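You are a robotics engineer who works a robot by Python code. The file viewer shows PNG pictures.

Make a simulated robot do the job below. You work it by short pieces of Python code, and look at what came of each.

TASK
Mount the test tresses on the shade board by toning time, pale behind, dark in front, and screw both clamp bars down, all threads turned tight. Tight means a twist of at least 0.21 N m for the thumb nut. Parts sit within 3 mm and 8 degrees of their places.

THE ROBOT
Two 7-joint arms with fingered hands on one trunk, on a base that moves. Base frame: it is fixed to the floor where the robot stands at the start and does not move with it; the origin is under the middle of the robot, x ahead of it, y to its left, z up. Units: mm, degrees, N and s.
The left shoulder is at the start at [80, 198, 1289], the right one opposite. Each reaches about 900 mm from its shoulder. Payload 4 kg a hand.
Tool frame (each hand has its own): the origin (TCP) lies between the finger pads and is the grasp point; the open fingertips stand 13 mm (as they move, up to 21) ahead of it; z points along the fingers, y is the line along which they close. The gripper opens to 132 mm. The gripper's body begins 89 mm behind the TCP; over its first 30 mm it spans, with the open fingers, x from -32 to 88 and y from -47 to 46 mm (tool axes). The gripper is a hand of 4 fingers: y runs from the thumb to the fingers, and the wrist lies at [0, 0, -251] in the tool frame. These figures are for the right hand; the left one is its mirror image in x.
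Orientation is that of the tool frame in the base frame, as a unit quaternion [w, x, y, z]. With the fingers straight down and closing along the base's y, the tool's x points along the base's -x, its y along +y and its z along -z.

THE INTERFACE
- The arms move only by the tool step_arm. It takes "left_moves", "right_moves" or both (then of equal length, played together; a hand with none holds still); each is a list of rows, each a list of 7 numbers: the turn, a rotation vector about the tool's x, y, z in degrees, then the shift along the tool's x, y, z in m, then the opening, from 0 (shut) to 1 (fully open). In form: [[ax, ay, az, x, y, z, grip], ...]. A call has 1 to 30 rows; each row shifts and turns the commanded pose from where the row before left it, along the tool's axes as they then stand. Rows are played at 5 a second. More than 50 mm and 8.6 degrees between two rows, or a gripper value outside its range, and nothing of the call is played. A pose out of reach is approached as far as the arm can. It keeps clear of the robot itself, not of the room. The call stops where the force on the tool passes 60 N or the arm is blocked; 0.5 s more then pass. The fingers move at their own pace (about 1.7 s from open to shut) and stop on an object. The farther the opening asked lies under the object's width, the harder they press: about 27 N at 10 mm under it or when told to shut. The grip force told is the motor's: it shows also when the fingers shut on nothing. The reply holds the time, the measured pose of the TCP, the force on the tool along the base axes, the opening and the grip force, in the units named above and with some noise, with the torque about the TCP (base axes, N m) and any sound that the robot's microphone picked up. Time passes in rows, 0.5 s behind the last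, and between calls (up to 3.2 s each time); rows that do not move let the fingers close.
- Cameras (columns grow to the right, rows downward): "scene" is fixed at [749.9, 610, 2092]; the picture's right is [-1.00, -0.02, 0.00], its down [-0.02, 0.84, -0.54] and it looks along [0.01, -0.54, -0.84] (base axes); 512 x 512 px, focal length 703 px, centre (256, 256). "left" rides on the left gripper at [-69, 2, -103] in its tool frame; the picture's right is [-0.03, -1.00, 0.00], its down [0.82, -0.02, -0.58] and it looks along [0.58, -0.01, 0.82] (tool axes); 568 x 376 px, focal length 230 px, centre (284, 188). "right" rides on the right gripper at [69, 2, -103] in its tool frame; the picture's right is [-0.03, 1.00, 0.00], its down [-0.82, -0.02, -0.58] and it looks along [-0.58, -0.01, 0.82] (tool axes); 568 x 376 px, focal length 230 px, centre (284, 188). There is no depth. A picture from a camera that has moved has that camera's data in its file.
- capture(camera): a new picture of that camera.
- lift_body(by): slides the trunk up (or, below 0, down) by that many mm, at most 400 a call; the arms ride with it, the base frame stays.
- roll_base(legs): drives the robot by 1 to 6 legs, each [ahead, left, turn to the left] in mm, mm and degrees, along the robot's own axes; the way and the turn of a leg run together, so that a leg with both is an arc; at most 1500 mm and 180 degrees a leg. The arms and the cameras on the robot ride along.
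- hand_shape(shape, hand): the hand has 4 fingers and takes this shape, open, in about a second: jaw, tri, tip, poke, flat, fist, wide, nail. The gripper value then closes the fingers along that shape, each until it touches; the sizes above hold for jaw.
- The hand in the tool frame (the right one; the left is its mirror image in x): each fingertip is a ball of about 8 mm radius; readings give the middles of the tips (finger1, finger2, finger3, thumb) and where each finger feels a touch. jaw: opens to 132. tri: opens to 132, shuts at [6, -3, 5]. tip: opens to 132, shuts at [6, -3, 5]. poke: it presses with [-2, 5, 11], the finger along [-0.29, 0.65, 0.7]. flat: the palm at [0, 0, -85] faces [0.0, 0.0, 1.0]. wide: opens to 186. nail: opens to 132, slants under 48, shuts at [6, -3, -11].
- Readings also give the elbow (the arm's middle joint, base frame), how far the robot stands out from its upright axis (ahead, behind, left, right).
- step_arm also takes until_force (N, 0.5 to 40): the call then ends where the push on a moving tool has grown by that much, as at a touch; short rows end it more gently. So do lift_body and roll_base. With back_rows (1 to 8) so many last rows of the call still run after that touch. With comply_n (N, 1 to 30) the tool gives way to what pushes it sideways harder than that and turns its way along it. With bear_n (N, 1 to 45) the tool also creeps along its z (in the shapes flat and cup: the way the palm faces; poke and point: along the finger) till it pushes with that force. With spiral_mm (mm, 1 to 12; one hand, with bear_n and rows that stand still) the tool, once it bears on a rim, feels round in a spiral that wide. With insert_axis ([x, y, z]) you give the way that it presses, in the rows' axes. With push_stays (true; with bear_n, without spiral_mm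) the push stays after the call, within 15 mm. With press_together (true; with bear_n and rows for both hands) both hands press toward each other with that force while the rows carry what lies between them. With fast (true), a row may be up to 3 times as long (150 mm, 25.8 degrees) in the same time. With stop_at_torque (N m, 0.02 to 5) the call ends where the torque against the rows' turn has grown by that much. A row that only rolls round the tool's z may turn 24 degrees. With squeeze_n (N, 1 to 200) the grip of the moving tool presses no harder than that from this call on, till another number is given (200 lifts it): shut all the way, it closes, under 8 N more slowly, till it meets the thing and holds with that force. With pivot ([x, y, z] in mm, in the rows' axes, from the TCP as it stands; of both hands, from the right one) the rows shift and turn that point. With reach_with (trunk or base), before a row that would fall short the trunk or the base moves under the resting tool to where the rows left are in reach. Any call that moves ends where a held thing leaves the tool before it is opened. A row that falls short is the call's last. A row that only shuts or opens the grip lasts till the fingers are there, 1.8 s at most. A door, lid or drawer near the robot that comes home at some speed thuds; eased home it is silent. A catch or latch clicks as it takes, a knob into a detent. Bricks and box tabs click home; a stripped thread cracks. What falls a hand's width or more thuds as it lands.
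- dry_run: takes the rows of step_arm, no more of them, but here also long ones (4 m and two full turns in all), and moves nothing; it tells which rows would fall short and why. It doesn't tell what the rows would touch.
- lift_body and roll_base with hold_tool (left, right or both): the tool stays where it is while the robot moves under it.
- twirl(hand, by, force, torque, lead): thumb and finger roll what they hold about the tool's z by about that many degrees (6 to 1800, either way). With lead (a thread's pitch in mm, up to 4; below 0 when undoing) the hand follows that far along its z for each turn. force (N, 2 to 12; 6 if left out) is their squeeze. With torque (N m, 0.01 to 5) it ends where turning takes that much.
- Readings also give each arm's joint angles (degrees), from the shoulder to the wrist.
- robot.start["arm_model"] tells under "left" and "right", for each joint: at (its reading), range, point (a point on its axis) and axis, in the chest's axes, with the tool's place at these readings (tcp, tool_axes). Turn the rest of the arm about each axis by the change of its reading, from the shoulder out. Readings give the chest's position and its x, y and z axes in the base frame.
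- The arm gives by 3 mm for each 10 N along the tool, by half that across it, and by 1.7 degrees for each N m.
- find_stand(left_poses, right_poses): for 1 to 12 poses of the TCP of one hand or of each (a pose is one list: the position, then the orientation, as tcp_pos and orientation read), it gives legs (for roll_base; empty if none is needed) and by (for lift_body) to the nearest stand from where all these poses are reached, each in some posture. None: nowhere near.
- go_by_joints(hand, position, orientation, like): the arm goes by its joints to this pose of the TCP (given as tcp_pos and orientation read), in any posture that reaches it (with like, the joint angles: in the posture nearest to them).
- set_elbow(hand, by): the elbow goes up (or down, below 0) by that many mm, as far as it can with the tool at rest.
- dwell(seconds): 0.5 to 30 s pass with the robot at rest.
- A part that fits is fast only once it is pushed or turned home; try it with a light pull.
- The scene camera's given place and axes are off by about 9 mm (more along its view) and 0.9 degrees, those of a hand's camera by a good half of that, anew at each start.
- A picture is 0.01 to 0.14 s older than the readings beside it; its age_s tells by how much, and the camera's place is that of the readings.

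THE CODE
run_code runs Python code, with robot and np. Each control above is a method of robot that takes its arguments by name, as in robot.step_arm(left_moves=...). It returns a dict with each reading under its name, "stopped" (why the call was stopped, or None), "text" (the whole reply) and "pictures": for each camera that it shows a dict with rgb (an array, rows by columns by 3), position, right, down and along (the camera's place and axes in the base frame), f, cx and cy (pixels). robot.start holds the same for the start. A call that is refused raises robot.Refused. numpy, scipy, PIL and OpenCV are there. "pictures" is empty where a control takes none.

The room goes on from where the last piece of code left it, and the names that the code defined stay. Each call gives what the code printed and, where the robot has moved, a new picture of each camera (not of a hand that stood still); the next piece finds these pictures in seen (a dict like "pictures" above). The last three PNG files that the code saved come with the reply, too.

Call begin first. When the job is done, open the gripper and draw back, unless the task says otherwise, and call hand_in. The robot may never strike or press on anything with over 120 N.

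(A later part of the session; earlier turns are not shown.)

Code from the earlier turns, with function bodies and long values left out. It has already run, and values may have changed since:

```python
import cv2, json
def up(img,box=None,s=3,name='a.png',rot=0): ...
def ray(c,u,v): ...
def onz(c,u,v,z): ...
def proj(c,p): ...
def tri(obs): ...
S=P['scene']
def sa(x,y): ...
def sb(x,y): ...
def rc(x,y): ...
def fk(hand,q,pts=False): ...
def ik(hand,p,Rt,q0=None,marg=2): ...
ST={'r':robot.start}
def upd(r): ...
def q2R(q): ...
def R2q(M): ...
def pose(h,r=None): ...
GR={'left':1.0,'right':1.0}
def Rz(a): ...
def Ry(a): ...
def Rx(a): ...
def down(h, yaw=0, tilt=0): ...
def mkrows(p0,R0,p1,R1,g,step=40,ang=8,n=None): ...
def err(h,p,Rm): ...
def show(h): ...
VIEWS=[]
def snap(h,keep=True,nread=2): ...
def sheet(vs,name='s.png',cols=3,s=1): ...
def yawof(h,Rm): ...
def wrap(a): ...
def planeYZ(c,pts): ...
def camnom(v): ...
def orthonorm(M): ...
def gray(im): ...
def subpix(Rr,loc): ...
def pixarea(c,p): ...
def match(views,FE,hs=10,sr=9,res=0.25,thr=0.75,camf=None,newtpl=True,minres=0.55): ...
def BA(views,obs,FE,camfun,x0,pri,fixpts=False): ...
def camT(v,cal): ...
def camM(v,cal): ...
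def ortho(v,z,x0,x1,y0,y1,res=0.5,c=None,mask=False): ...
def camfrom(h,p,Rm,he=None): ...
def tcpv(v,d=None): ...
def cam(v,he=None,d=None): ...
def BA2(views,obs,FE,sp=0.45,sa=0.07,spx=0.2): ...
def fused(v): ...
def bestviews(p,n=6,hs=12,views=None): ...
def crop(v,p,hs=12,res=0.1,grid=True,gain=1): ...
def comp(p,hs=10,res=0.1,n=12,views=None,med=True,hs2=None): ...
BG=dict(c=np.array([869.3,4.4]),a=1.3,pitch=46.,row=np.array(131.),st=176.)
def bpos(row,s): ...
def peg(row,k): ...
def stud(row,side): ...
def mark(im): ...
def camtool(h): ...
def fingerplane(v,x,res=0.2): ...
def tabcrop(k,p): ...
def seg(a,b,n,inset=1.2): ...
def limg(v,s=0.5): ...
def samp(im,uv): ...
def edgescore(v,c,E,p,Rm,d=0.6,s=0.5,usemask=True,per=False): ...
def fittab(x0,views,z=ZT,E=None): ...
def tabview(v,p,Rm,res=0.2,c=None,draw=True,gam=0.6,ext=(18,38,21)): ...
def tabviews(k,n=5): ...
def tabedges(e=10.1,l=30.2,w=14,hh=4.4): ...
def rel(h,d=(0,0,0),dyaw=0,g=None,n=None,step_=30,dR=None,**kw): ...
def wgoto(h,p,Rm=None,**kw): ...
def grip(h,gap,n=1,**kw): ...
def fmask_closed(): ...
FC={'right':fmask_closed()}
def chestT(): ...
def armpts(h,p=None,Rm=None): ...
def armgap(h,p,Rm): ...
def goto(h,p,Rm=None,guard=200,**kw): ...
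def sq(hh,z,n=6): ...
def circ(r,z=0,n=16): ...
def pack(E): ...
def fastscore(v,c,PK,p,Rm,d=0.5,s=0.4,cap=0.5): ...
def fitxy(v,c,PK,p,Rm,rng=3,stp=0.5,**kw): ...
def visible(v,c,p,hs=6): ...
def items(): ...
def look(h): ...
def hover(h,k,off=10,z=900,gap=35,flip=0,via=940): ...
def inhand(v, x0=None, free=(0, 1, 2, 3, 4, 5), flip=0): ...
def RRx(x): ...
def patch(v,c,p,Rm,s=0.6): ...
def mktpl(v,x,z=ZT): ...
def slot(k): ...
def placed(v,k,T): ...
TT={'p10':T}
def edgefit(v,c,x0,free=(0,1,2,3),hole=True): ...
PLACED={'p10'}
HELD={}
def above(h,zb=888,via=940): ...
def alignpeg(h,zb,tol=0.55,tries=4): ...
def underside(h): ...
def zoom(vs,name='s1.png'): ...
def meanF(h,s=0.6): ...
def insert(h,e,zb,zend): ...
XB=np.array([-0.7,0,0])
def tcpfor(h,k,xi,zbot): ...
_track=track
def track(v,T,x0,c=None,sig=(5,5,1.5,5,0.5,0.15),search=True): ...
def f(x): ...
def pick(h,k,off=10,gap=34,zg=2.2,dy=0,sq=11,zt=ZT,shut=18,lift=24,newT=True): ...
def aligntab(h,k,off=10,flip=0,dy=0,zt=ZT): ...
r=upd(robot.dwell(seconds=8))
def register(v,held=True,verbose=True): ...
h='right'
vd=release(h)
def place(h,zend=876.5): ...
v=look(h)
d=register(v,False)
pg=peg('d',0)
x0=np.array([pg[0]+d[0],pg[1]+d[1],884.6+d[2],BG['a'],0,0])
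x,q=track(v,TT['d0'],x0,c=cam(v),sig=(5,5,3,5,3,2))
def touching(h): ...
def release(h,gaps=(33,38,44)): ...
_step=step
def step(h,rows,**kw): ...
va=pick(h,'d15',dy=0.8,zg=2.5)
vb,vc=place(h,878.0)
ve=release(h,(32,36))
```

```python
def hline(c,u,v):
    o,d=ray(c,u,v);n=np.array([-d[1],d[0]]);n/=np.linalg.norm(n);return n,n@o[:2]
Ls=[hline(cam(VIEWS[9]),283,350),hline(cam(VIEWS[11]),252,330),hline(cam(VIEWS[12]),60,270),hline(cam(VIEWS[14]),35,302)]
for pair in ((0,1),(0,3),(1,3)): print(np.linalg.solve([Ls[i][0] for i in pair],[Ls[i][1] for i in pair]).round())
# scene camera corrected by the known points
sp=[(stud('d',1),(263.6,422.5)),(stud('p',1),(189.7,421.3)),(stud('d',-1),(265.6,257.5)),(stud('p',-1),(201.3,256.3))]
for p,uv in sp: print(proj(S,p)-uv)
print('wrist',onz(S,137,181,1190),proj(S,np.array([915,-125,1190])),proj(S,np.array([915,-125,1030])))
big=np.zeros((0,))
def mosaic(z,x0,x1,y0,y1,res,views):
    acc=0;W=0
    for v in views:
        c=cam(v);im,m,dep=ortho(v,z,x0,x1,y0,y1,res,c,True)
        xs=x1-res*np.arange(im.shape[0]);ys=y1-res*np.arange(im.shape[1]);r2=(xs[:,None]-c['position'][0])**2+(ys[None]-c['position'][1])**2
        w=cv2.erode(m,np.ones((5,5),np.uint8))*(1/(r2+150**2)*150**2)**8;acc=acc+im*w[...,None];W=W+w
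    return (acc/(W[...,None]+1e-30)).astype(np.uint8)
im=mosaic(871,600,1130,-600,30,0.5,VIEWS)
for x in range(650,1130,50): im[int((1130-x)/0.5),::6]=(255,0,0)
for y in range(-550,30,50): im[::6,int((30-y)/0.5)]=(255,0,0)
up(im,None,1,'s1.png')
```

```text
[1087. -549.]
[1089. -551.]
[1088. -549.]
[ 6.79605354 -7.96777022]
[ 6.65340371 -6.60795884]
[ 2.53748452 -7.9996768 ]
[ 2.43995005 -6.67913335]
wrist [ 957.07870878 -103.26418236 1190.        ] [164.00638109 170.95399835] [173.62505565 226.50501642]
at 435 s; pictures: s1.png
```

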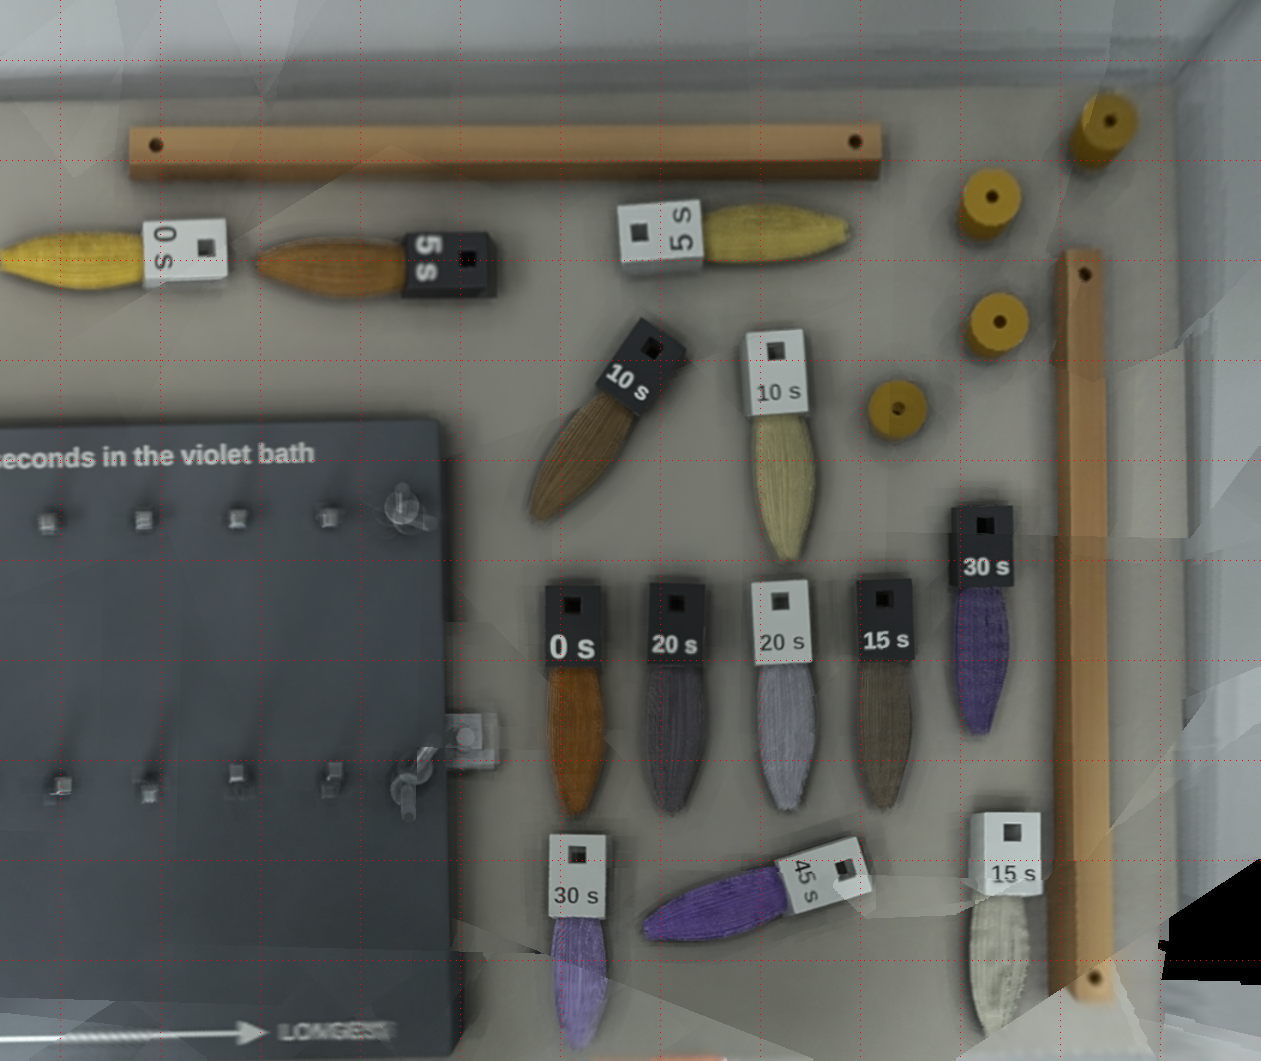

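```python
ims=[]
for i in (9,11,12,14,16,0):
    c=cam(VIEWS[i]);im=VIEWS[i]['rgb'].copy();im=cv2.resize(np.clip((im.astype(float)-60)*2,0,255).astype(np.uint8),None,fx=4,fy=4,interpolation=cv2.INTER_CUBIC)
    for (X,Y),col in (((1088,-550),(255,0,0)),((1105,-570),(0,255,0))):
        for z in range(860,960,10):
            u,w=(proj(c,np.array([X,Y,z]))+.5)*4;cv2.circle(im,(int(u),int(w)),2,col,-1)
    u,w=((proj(c,np.array([1095,-560,880]))+.5)*4).astype(int);im=np.pad(im,((300,300),(300,300),(0,0)));ims.append(im[w+50:w+550,u+50:u+550])
sheet(ims,'s1.png',3)
```

```text
at 435 s; pictures: s1.png
```

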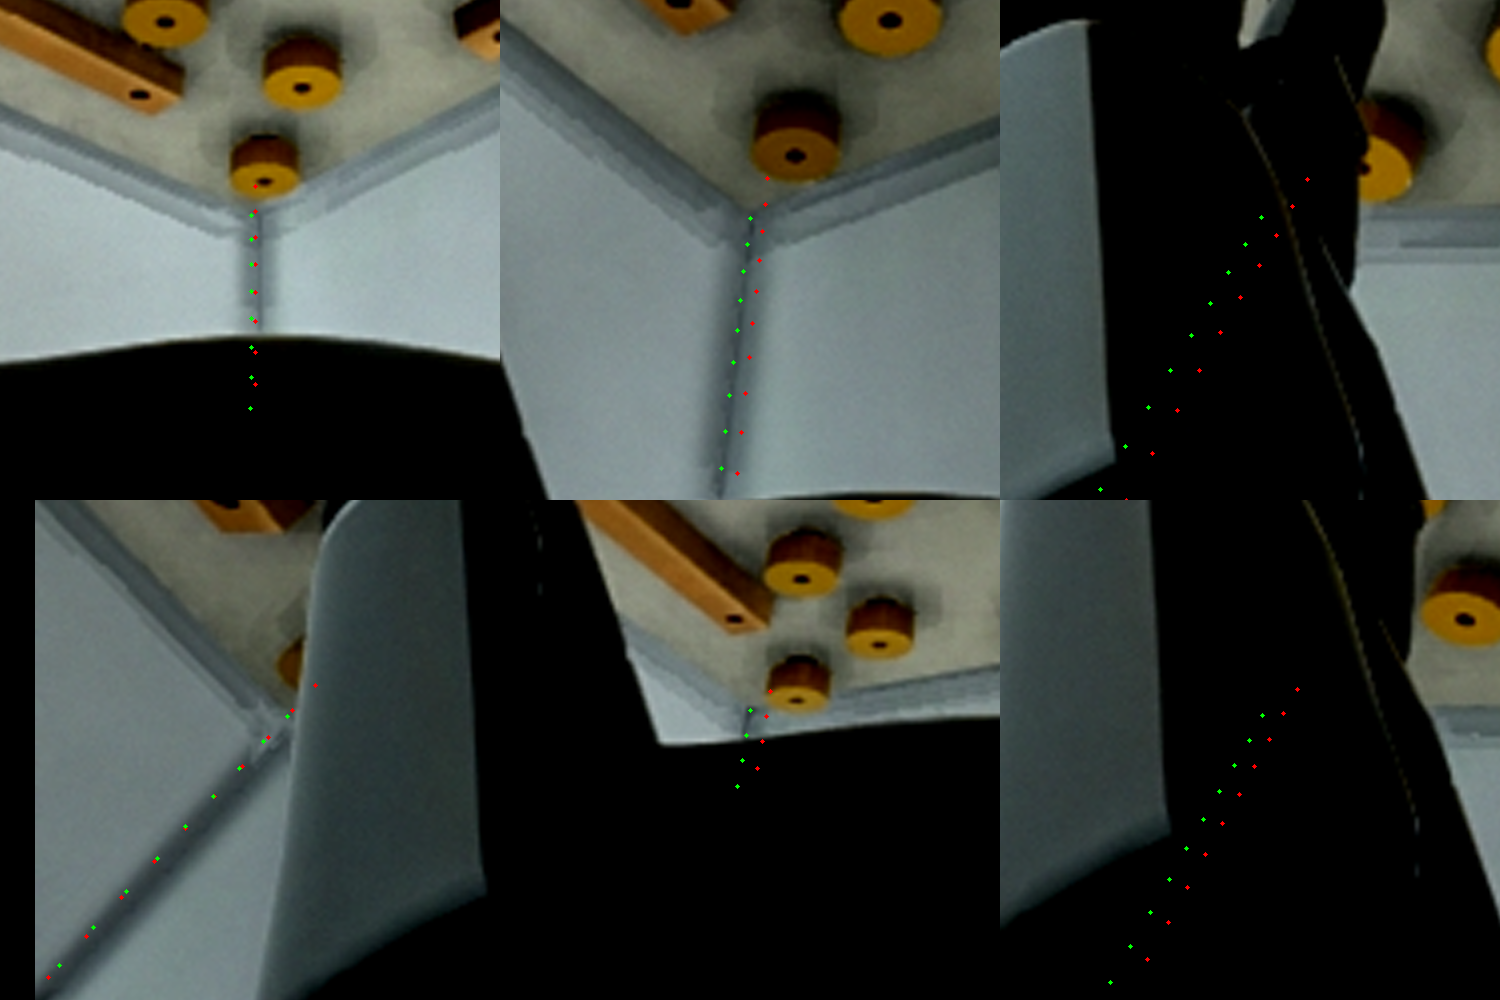

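```python
va=pick(h,'d5',zg=2.5);show(h);vb,vc=place(h,878.0);ve=release(h,(32,36));zoom([va,vc,ve])
```

```text
d5 map diff [ 0.3  1.  -0.6] move [ 2.16 -0.09  0.  ] -0.7 z 898.8 tilt [-0.24 -0.01 -0.  ]
d5 map diff [ 0.3  1.1 -0.3] move [0.54 0.22 0.  ] 0.44 z 889.7 tilt [-0.2  -0.04 -0.  ]
  before grip [ 9.95  0.91 -3.3   0.38 -0.03 -0.03] 0.993 z 875.7
  before grip [ 9.98  0.87 -2.75  0.43  0.05  0.  ] 0.994
  gap 23.9 11.2 [[19.4, 14.9, 5.2], [-17.3, 13.6, 5.3], [-18.1, -14.6, 5.5], [18.1, -12.7, 5.6]]
  held [ 9.91  0.11 -1.85 -0.69 -0.11  0.07] 0.967 gap 23.8 10.6
right [1002.1, -194.9, 898.9] [-0.002, 0.704, 0.71, 0.001] F [-0.7, -0.9, 0.5] T [0.0, 0.03, 0.0] gap 23.8 10.6 q [-13.0, 34.8, 10.8, 68.2, 118.1, 150.4, 130.7]
  reg [-0.64 -0.57  0.17] d20T(-0.6,-0.9)
  hand [ 9.9  0.2 -1.8 -0.7 -0.1  0. ] err [-1.28 -0.11 -6.7 ] [-0.24 -0.03 -0.11]
  reg [-0.1  -0.11  0.06] d20T(-0.1,-0.2)
  hand [ 9.9  0.2 -1.9 -0.7 -0.   0. ] err [-0.29 -0.42 -0.32] [-0.22 -0.02 -0.03]
STOPPED stopped in row 10 (right hand): the force on the tool changed by as much as was asked; the commanded pose now lies on the row's line, as far along as the tool got
  underside 881.4 [ 9.9  0.2 -1.8 -0.4 -0.1  0.1] 0.98 F [0.4, 1.5, 0.0]
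  F [0.43 0.82 0.58] shift [0.   0.25]
  underside 879.0 [10.1  0.2 -1.9 -0.3 -0.2  0.1] 0.97 F [1.4, 1.7, 0.5]
  F [ 1.41  1.8  -0.09] shift [0.42 0.54]
  underside 877.6 [ 9.9  0.1 -1.9 -0.4  0.   0. ] 0.97 F [0.6, 0.4, 0.7]
  F [ 0.84  0.4  -0.15] shift [0.25 0.  ]
  total shift [0.68 0.79]
  open 32 29.9 [] [0.6, -0.5, 0.3]
  reg [-0.73 -0.64 -0.13] d5(-0.8,-0.3) d20T(-1.0,-0.9)
d5 placed: off [ 0.47 -0.01  0.14  0.01 -1.61 -0.12] match 0.9
at 466 s; pictures: scene, right, s1.png
```

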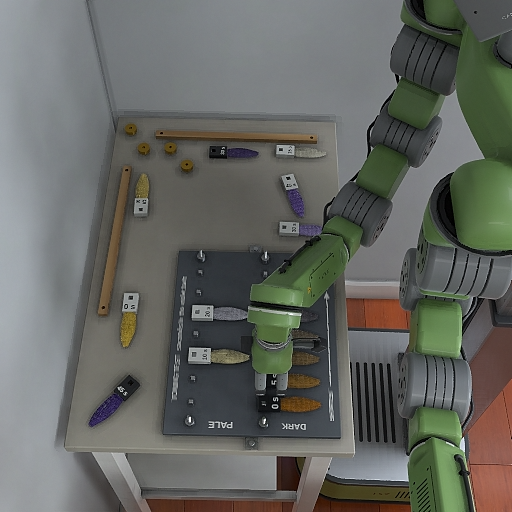

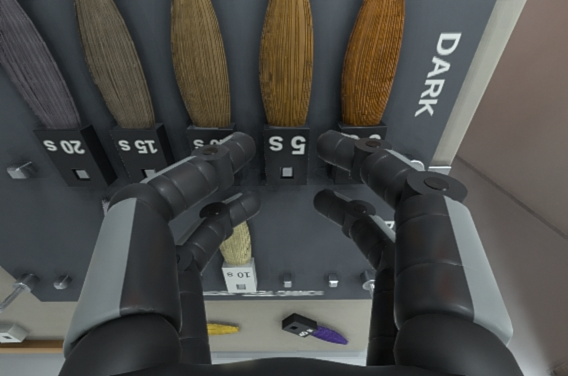

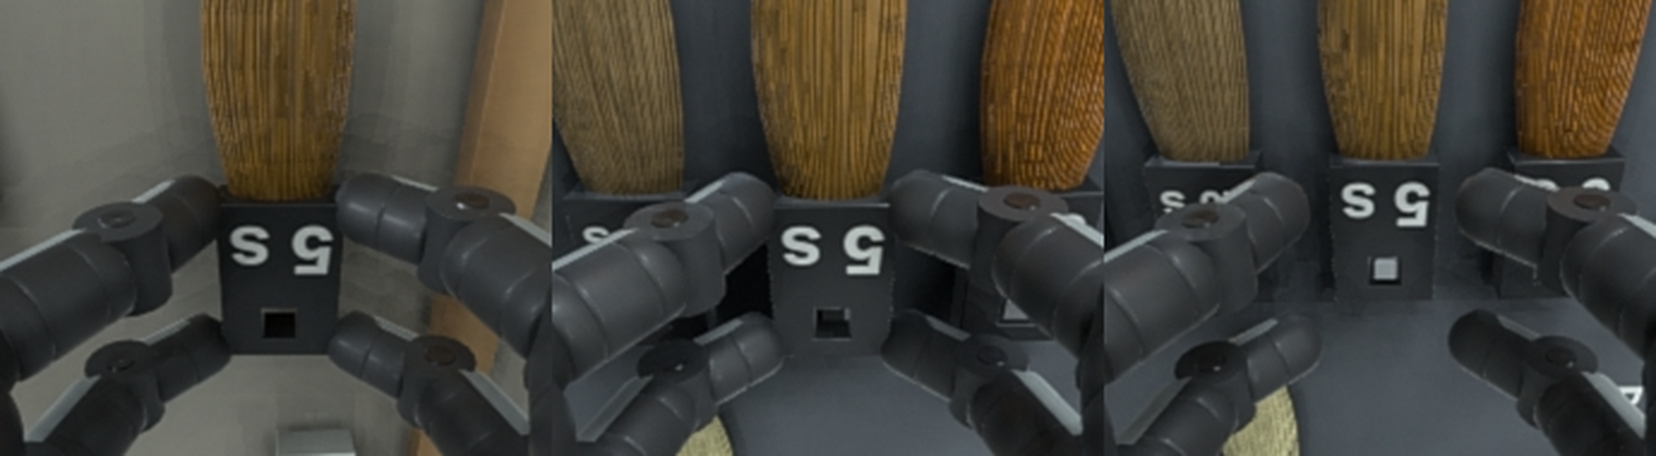

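```python
va=pick(h,'p0',off=37,gap=36,sq=7,shut=21,lift=10);show(h)
r=rel(h,[0,0,8],n=3);r=upd(robot.dwell(seconds=2));v=look(h);print(track(v,TT['p0'],HELD[h][1],sig=(5,5,1.5,5,3,.5)),touching(h),r['right_fingertips']);zoom([va,v])
```

```text
p0 map diff [-0.2  1.3  0.5] move [-1.37  0.39  0.  ] 0.5 z 899.7 tilt [ 0.23  0.19 -0.  ]
p0 map diff [-0.6  2.4  0.4] move [-0.22 -0.39  0.  ] 0.0 z 889.5 tilt [-0.32  0.09  0.  ]
  before grip [36.97 -0.75 -2.11 -0.02  0.08 -0.01] 0.992 z 874.9
  gap 22.8 7.1 [[21.8, 11.5, 11.1], [-18.9, 12.4, 4.6], [-18.0, -15.5, 5.0], [20.6, -12.8, 10.5]]
STOPPED stopped in row 4 (right hand): the held thing left the tool; the commanded pose is now the measured one
  held [36.69 -0.62 -1.26 -0.39 -5.25  0.03] 0.993 gap 20.6 0.0
Traceback (most recent call last):
  File "code60", line 2, in <module>
    va=pick(h,'p0',off=37,gap=36,sq=7,shut=21,lift=10);show(h)
  File "code49", line 27, in pick
    HELD[h]=(k,xi);assert q>0.8 and abs(xi[4])<4 and abs(xi[5])<4
                          ^^^^^^^^^^^^^^^^^^^^^^^^^^^^^^^^^^^^^^^
AssertionError
at 478 s; pictures: scene, right
```

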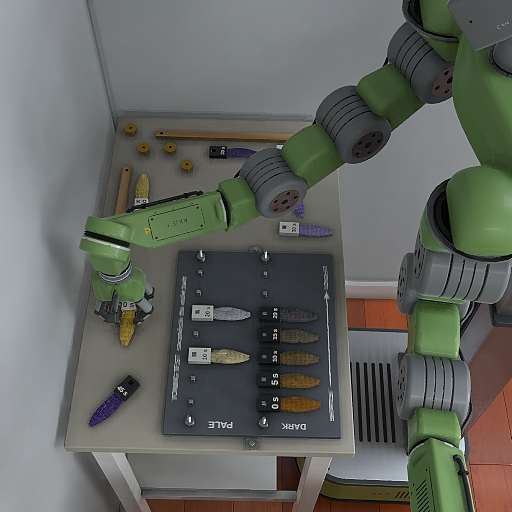

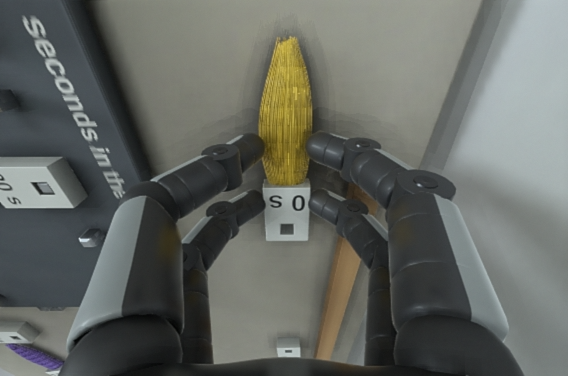

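```python
def track(v,T,x0,c=None,sig=(5,5,1.5,5,0.5,0.15),search=True):
    x0=np.array(x0,float);x0[5]=0
    if abs(x0[4])<2.5: x0[4]=0
    elif sig[4]<1.5: sig=(*sig[:4],1.5,sig[5])
    return _track(v,T,x0,c,sig,search)
def tcpfor(h,k,xi,zbot):
    pg=peg(*slot(k));A=Rz(BG['a'])@(Ry(-xi[4]) if abs(xi[4])>2 else np.eye(3))@Rz(-xi[3]);b=xi[:3]+RRx(xi)@[0,0,-12]
    return np.r_[pg[:2],zbot]-A@b+XB,A@down(h,0)
vs=[]
for i in range(2):
    r=rel(h,[0,0,6],n=3);r=upd(robot.dwell(seconds=3));v=look(h);vs.append(v);xi,q=track(v,TT['p0'],HELD[h][1],sig=(5,5,1.5,5,3,.5));print(xi.round(2),q,touching(h),r['right_fingertips'])
HELD[h]=('p0',xi);zoom(vs)
```

```text
[36.59 -0.9  -0.7  -0.33 -4.82  0.25] 0.9905952642838105 [(1, [-17.8, 12.8, 4.1]), (2, [-18.6, -13.4, 5.4])] [[17.6, 17.5, 5.0], [-18.5, 19.5, 6.3], [-17.3, -20.7, 5.7], [19.2, -19.2, 5.5]]
[36.69 -0.65 -0.41 -0.33 -5.23 -0.05] 0.9916553379586251 [(1, [-18.0, 14.2, 4.5]), (2, [-18.0, -14.4, 5.1])] [[17.6, 17.5, 5.0], [-18.3, 18.5, 4.4], [-17.9, -19.3, 4.8], [19.2, -19.2, 5.5]]
at 487 s; pictures: scene, right, s1.png
```

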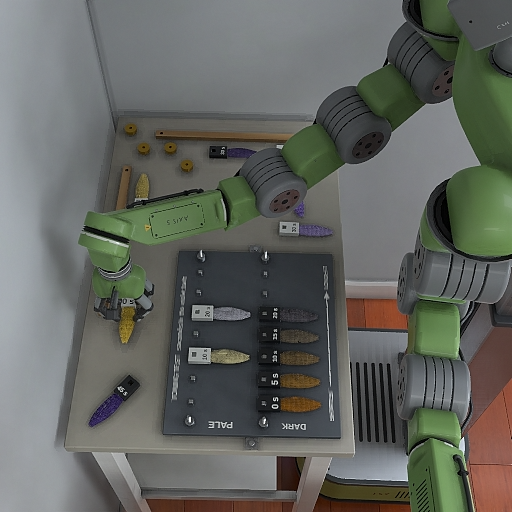

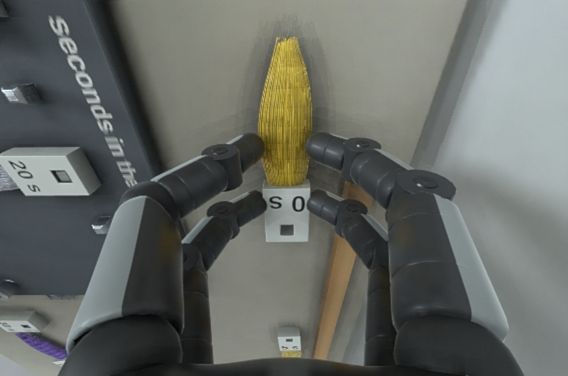

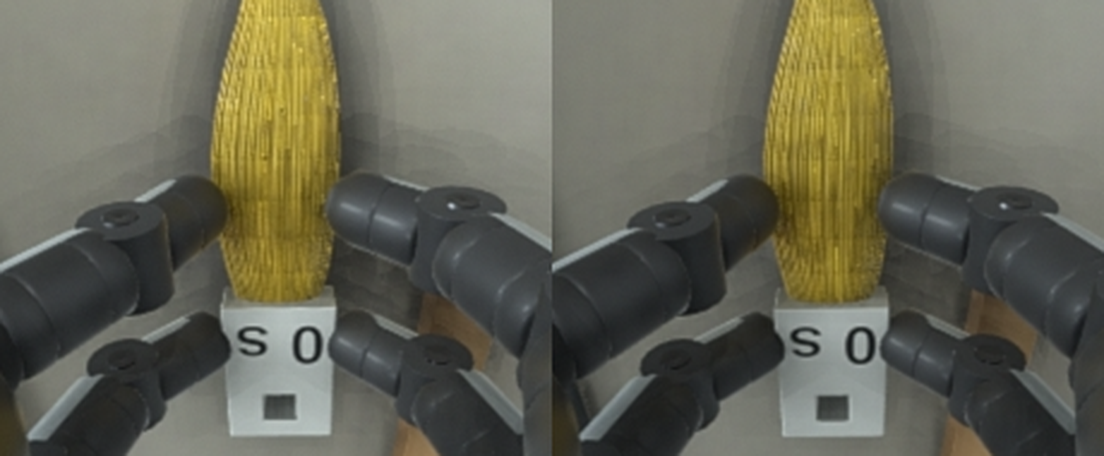

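```python
def underside(h):
    k,xi=HELD[h];v=look(h);xi,q=track(v,TT[k],xi,search=False);p,Rm=tcpv(v);w=p+Rm@down(h,0).T@(xi[:3]+RRx(xi)@[0,0,-12]);z=w[2]
    print('  underside',z.round(1),xi.round(1),round(q,2),'F',ST['r'][h+'_wrist_force']);return z,v,xi
def place(h,zend=876.5,sp=35):
    k,xi=HELD[h];p0,_=pose(h)
    if p0[2]<932: rel(h,[0,0,940-p0[2]],step_=sp*0.6)
    pt,Rt=tcpfor(h,k,xi,888)
    r=wgoto(h,np.r_[pt[:2],940],Rt,step_=sp,ang=sp/4.5);assert not r['short']
    if slot(k)[1] in (0,6):
        v,e=alignpeg(h,922,1.5,2);r=rel(h,[e[0]*.5,e[1]*.5,e[2]-30],n=8,until_force=3)
        if r['stopped']: raise RuntimeError('touched on the way down')
    else:
        r=wgoto(h,pt+[0,0,6],Rt,step_=15);assert not r['short']
    vb,e=alignpeg(h,887.5);vc=insert(h,e,887.5,zend);return vb,vc
XB=np.array([-0.5,0,0])
vb,vc=place(h,876,sp=20);ve=release(h,(40,46,52));zoom([vb,vc,ve])
```

```text
reg [-0.57 -0.07  0.12] p5(-0.2,-0.6) p20T(-1.1,0.1)
  hand [36.9 -0.4 -0.4  0.2 -5.7  0.2] err [ 1.41  0.45 -0.72] [ 0.02  0.28 -0.43]
  no landmarks
  hand [36.8 -0.4 -0.2  0.1 -5.4  0.3] err [-0.83 -0.03 -4.26] [ 0.06 -0.02 -0.33]
  no landmarks
  hand [36.8 -0.3 -0.2  0.2 -5.6  0.1] err [ 1.45  0.14 -0.15] [ 0.08  0.26 -0.49]
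  no landmarks
  hand [36.8 -0.4 -0.3  0.3 -5.7  0.1] err [-1.12 -0.57 -0.06] [0.15 0.18 0.06]
  no landmarks
  hand [36.8 -0.4 -0.3  0.2 -5.7  0.2] err [-0.36  1.18  0.85] [0.11 0.23 0.1 ]
STOPPED stopped in row 11 (right hand): the force on the tool changed by as much as was asked; the commanded pose now lies on the row's line, as far along as the tool got
  underside 882.4 [ 36.4  -1.    1.5  -0.3 -10.8   0.3] 0.98 F [-0.4, -1.7, 0.5]
  F [-0.62 -2.21  1.4 ] shift [-0.   -0.66]
  underside 873.8 [36.6 -0.4  0.4  0.  -6.9  0.1] 0.97 F [-1.1, -0.9, 0.3]
  F [ 0.16 -1.17  0.13] shift [ 0.   -0.35]
  total shift [ 0.   -1.01]
  open 40 37.4 [(1, [-18.2, 14.5, 3.7]), (2, [-18.9, -12.9, 2.2])] [-0.6, -0.1, -0.2]
  open 46 45.1 [] [-0.2, -0.1, -0.1]
  no landmarks
p0 placed: off [-0.52 -0.43 -0.07 -0.78 -0.14  0.38] match 0.95
at 513 s; pictures: scene, right, s1.png
```

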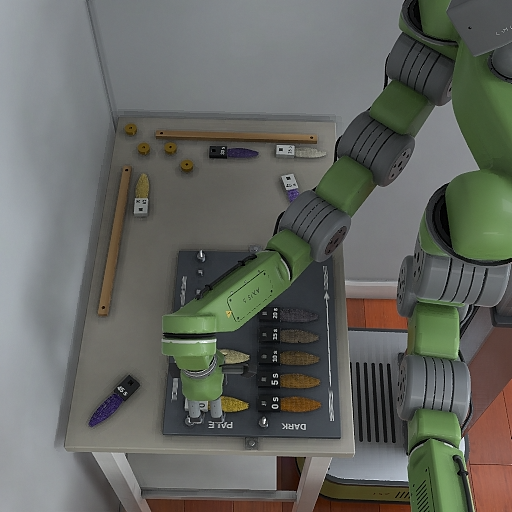

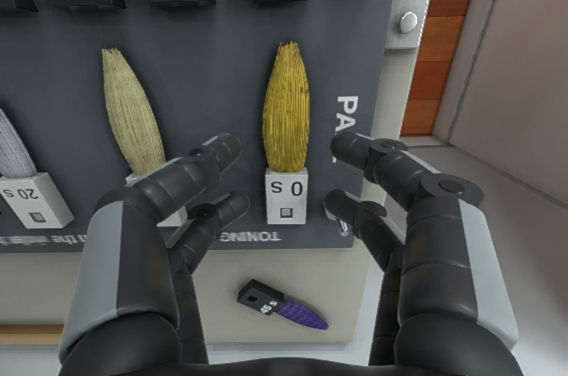

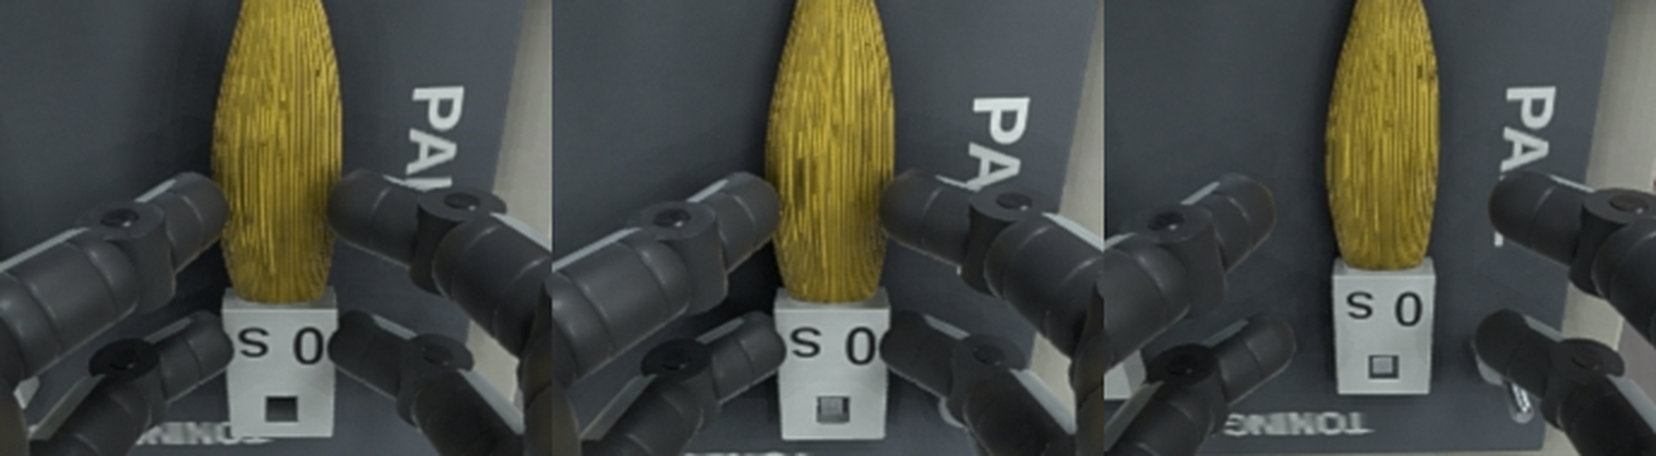

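```python
va=pick(h,'p5',zg=2.5);show(h);vb,vc=place(h,878.0,sp=28);ve=release(h,(32,36));zoom([va,vc,ve])
```

```text
p5 map diff [ 1.4  0.8 -0.1] move [ 2.15 -1.24  0.  ] -0.35 z 899.7 tilt [-0.06  0.25 -0.  ]
p5 map diff [ 0.8 -0.8 -0.2] move [ 0.37 -0.58  0.  ] 0.01 z 889.4 tilt [0.05 0.1  0.  ]
  before grip [10.11  0.21 -3.39 -0.18 -0.06  0.  ] 0.991 z 876.8
  before grip [ 9.27  0.13 -2.09 -0.21 -0.06  0.01] 0.992
  gap 24.2 11.4 [[19.4, 14.3, 5.0], [-18.2, 14.1, 5.1], [-19.3, -14.9, 5.0], [17.4, -14.0, 4.6]]
  held [ 9.21 -0.81 -0.84 -1.45 -0.81  0.18] 0.984 gap 24.1 11.0
right [1015.8, -301.7, 898.9] [-0.001, 0.733, -0.681, 0.001] F [0.6, -0.2, -0.7] T [-0.02, 0.0, 0.01] gap 24.1 11.0 q [-1.5, 21.4, 46.2, 37.0, 131.9, 131.6, -50.6]
  reg [-0.69  0.14 -0.61] p20T(-1.2,0.8)
  hand [ 9.2 -0.8 -1.  -1.4  0.5  0.1] err [-0.25 -0.31 -6.51] [-0.24  0.01 -0.04]
  reg [-0.21  0.08 -0.23] p20T(-0.4,0.3)
  hand [ 9.2 -0.8 -1.1 -1.4  0.5  0.1] err [-1.42 -0.02  0.61] [-0.24  0.   -0.02]
  reg [ 0.04  0.22 -0.22] p20T(-0.1,0.5)
  hand [ 9.2 -0.8 -1.1 -1.4  0.5  0.1] err [-0.71 -0.28  0.77] [-0.2  -0.04 -0.04]
  reg [ 0.06  0.48 -0.5 ] p20T(-0.3,1.1)
  hand [ 9.2 -0.8 -1.1 -1.4  0.4  0.1] err [ 0.48 -0.72 -0.64] [-0.24  0.01 -0.07]
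  underside 878.4 [ 9.  -0.8 -1.1 -1.4  0.5  0.1] 0.95 F [-2.3, -0.4, -0.6]
  F [-3.28  0.01  0.25] shift [-0.98  0.  ]
  total shift [-0.98  0.  ]
  open 32 31.0 [] [1.4, -0.4, 0.5]
  reg [-0.37 -0.12 -0.1 ] p20T(-0.5,-0.0)
p5 placed: off [-0.25 -0.72  0.83 -0.35  0.52 -0.08] match 0.93
at 543 s; pictures: scene, right, s1.png
```

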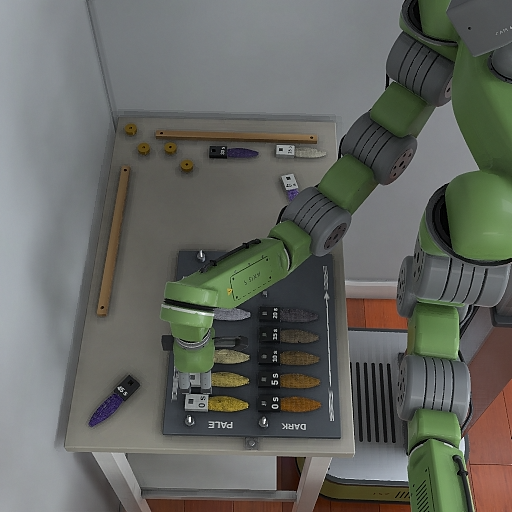

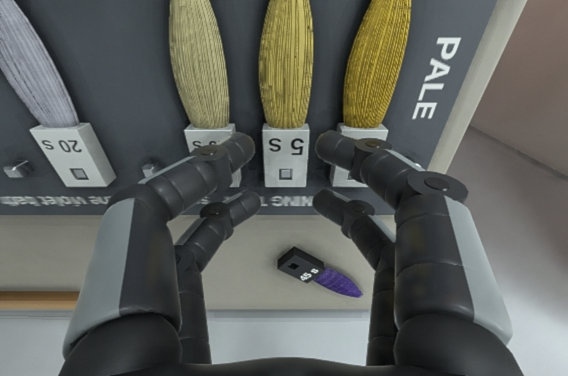

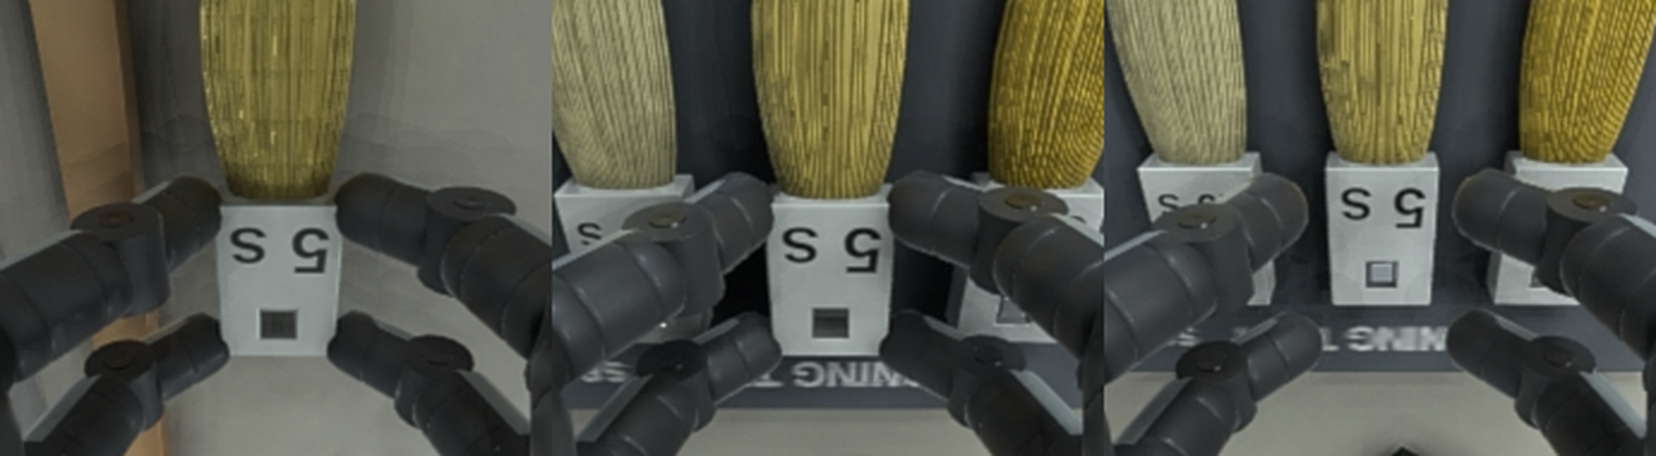

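```python
rel(h,[0,0,35]);wgoto('right',[870,-420,955],down('right',0));show('right')
goto('left',(720,410,980),down('left',45));goto('left',(850,230,965),down('left',0))
upd(robot.hand_shape(shape='tip',hand='left'));GR['left']=1.0
goto('left',(900,140,945),down('left',0),g=35/132);v=snap('left',False);up(v['rgb'],None,2,'s1.png');show('left')
p0,R0=pose('left')
def dry(h,way):
    p,Rm=pose(h);rows=[]
    for p1,R1 in way:
        rows+=mkrows(p,Rm,np.array(p1,float),R1,GR[h],100,40);p=np.array(p1,float);Rm=R1
    t=robot.dry_run(**{h+'_moves':rows})['text'];print(len(rows),t.split('\n')[0])
dry('left',[((1004,136,940),down('left',-128)),((1004,136,875),down('left',-128)),((1004,136,940),down('left',-128)),((702,-137,940),down('left',1)),((702,-137,888),down('left',1))])
print(armgap('left',np.array([702,-137,940.]),down('left',1)))
```

```text
right [870.2, -422.4, 956.2] [0.0, -0.001, 1.0, 0.0] F [0.3, -0.8, 0.2] T [-0.02, -0.02, 0.01] gap 31.6 0.1 q [15.1, -17.9, 80.8, 53.7, 110.6, 158.7, 5.5]
left [901.0, 141.1, 942.9] [0.001, 1.0, -0.002, -0.001] F [0.0, -0.1, 0.0] T [0.02, -0.01, 0.0] gap 34.3 0.2 q [8.6, -12.0, 77.5, 48.9, 116.2, 152.5, 17.1]
12 every row is in reach
223.9644138072979
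at 554 s; pictures: scene, right, left, s1.png
```

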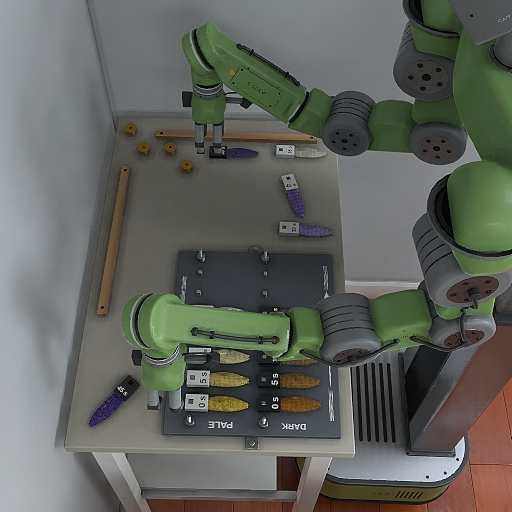

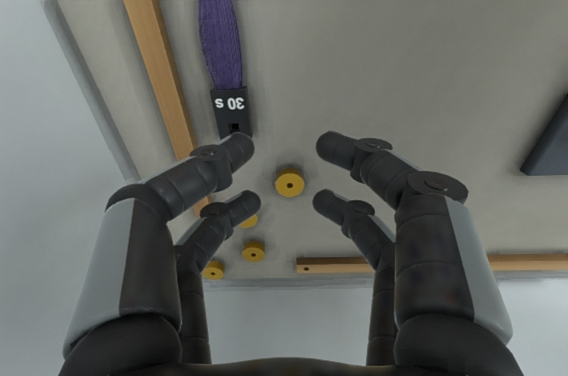

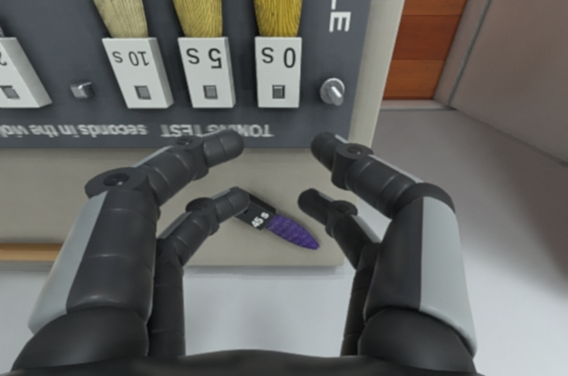

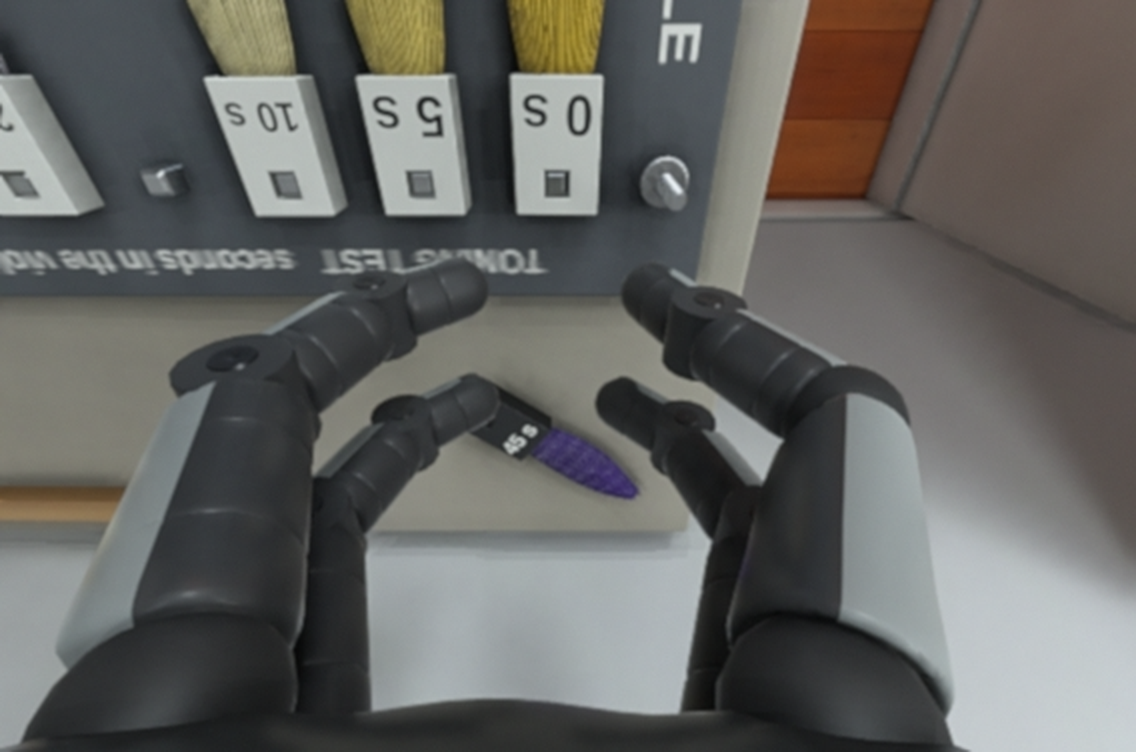

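```python
m=np.zeros((376,568),np.uint8)
cv2.fillPoly(m,[np.array([(8,376),(30,320),(82,180),(135,160),(180,135),(235,127),(248,145),(215,180),(240,184),(254,200),(220,232),(188,262),(188,352),(290,348),(340,352),(348,270),(322,232),(294,205),(305,186),(328,180),(307,148),(322,128),(375,142),(425,178),(458,200),(484,376)])],1)
FC['left']=m
h='left'
def pickf(h,k,shut=23.5):
    try: va=pick(h,k,off=37,gap=36,sq=7,shut=shut,lift=8)
    except AssertionError:
        if h not in HELD: raise
    vs=[]
    for i in range(2):
        r=rel(h,[0,0,6],n=3);r=upd(robot.dwell(seconds=2));v=look(h);vs.append(v);xi,q=track(v,TT[k],HELD[h][1],sig=(5,5,1.5,5,3,.5));print(xi.round(2),q,touching(h),r[h+'_fingertips']);HELD[h]=(k,xi)
    zoom(vs)
pickf(h,'d45')
```

```text
d45 map diff [3.7 1.  0.5] move [3.44 2.44 0.  ] 0.15 z 900.1 tilt [-0.13 -0.16 -0.  ]
d45 map diff [3.6 0.9 1.1] move [0.94 1.28 0.  ] 0.88 z 889.4 tilt [ 0.34  0.13 -0.  ]
d45 map diff [ 1.8  0.4 -1. ] move [-0.36 -0.4   0.  ] -1.28 z 890.4 tilt [0.34 0.17 0.  ]
STOPPED stopped in row 7 (left hand): the force on the tool changed by as much as was asked; the commanded pose now lies on the row's line, as far along as the tool got
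  before grip [38.44  0.1  -3.37 -0.84  0.2  -0.01] 0.991 z 876.2
  before grip [37.23  0.04 -3.25 -1.26 -0.1  -0.05] 0.986
  gap 23.8 4.4 [None, [18.6, 15.2, 5.8], [18.1, -16.6, 10.5], None]
STOPPED stopped in row 4 (left hand): the held thing left the tool; the commanded pose is now the measured one
  held [36.5   0.66 -2.75 -1.31 -3.5   0.68] 0.988 gap 23.5 0.1
[36.62  0.31 -1.95 -1.65 -5.28 -0.04] 0.9785510915859641 [(1, [17.6, 13.4, 5.4]), (2, [18.6, -13.7, 5.5])] [[-18.9, 20.2, 5.3], [18.0, 20.2, 4.9], [18.0, -20.2, 6.1], [-18.4, -20.1, 5.6]]
[36.26 -0.09 -1.55 -1.76 -5.09  1.51] 0.9881580141909247 [(1, [18.1, 14.0, 6.5]), (2, [17.8, -13.4, 4.6])] [[-18.9, 20.2, 5.3], [18.0, 20.2, 4.9], [18.1, -20.1, 5.0], [-18.4, -20.1, 5.6]]
at 575 s; pictures: scene, left, s1.png
```

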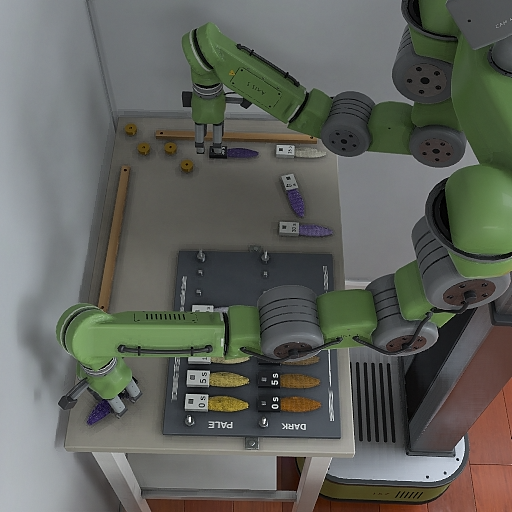

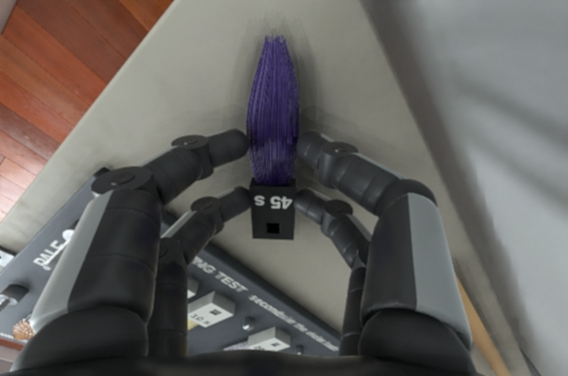

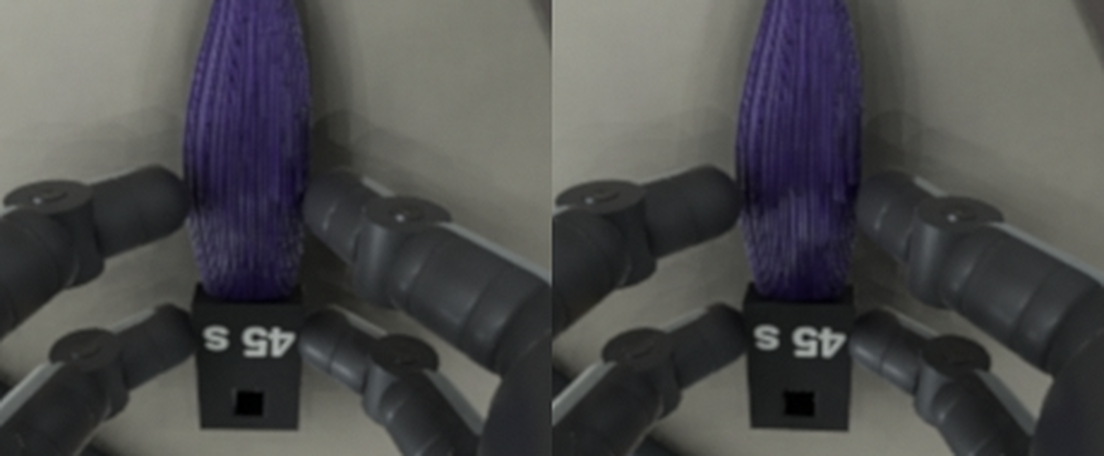

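```python
k,xi=HELD[h];p0,_=pose(h);rel(h,[0,0,928-p0[2]],step_=10)
pt,Rt=tcpfor(h,k,xi,888);r=wgoto(h,np.r_[pt[:2]+[0,4],928],Rt,step_=15,ang=4);assert not r['short'];print(touching(h));show(h)
v,e=alignpeg(h,912,1.0,2);up(v['rgb'],None,2,'s1.png')
```

```text
[(1, [17.3, 15.1, 5.6]), (2, [17.8, -12.7, 4.4])]
left [700.0, -133.7, 929.1] [-0.001, 0.999, 0.027, -0.043] F [-0.7, -0.2, 0.2] T [0.0, 0.0, -0.02] gap 25.1 0.1 q [-40.8, -44.1, 89.6, 69.3, 108.4, 165.0, 60.0]
  reg [ 0.81 -0.79 -0.34] d10T(0.7,-1.3)
  hand [36.4 -0.1 -0.9 -1.3 -6.3  1. ] err [ 2.55 -5.18 -0.89] [-0.07  1.36 -0.5 ]
  reg [ 1.44 -0.51 -0.08] d10T(1.6,-0.7)
  hand [36.7  0.8 -1.5 -0.8 -6.8  0. ] err [ 0.42 -1.94  0.81] [-0.1   0.24 -0.39]
at 586 s; pictures: scene, left, s1.png
```

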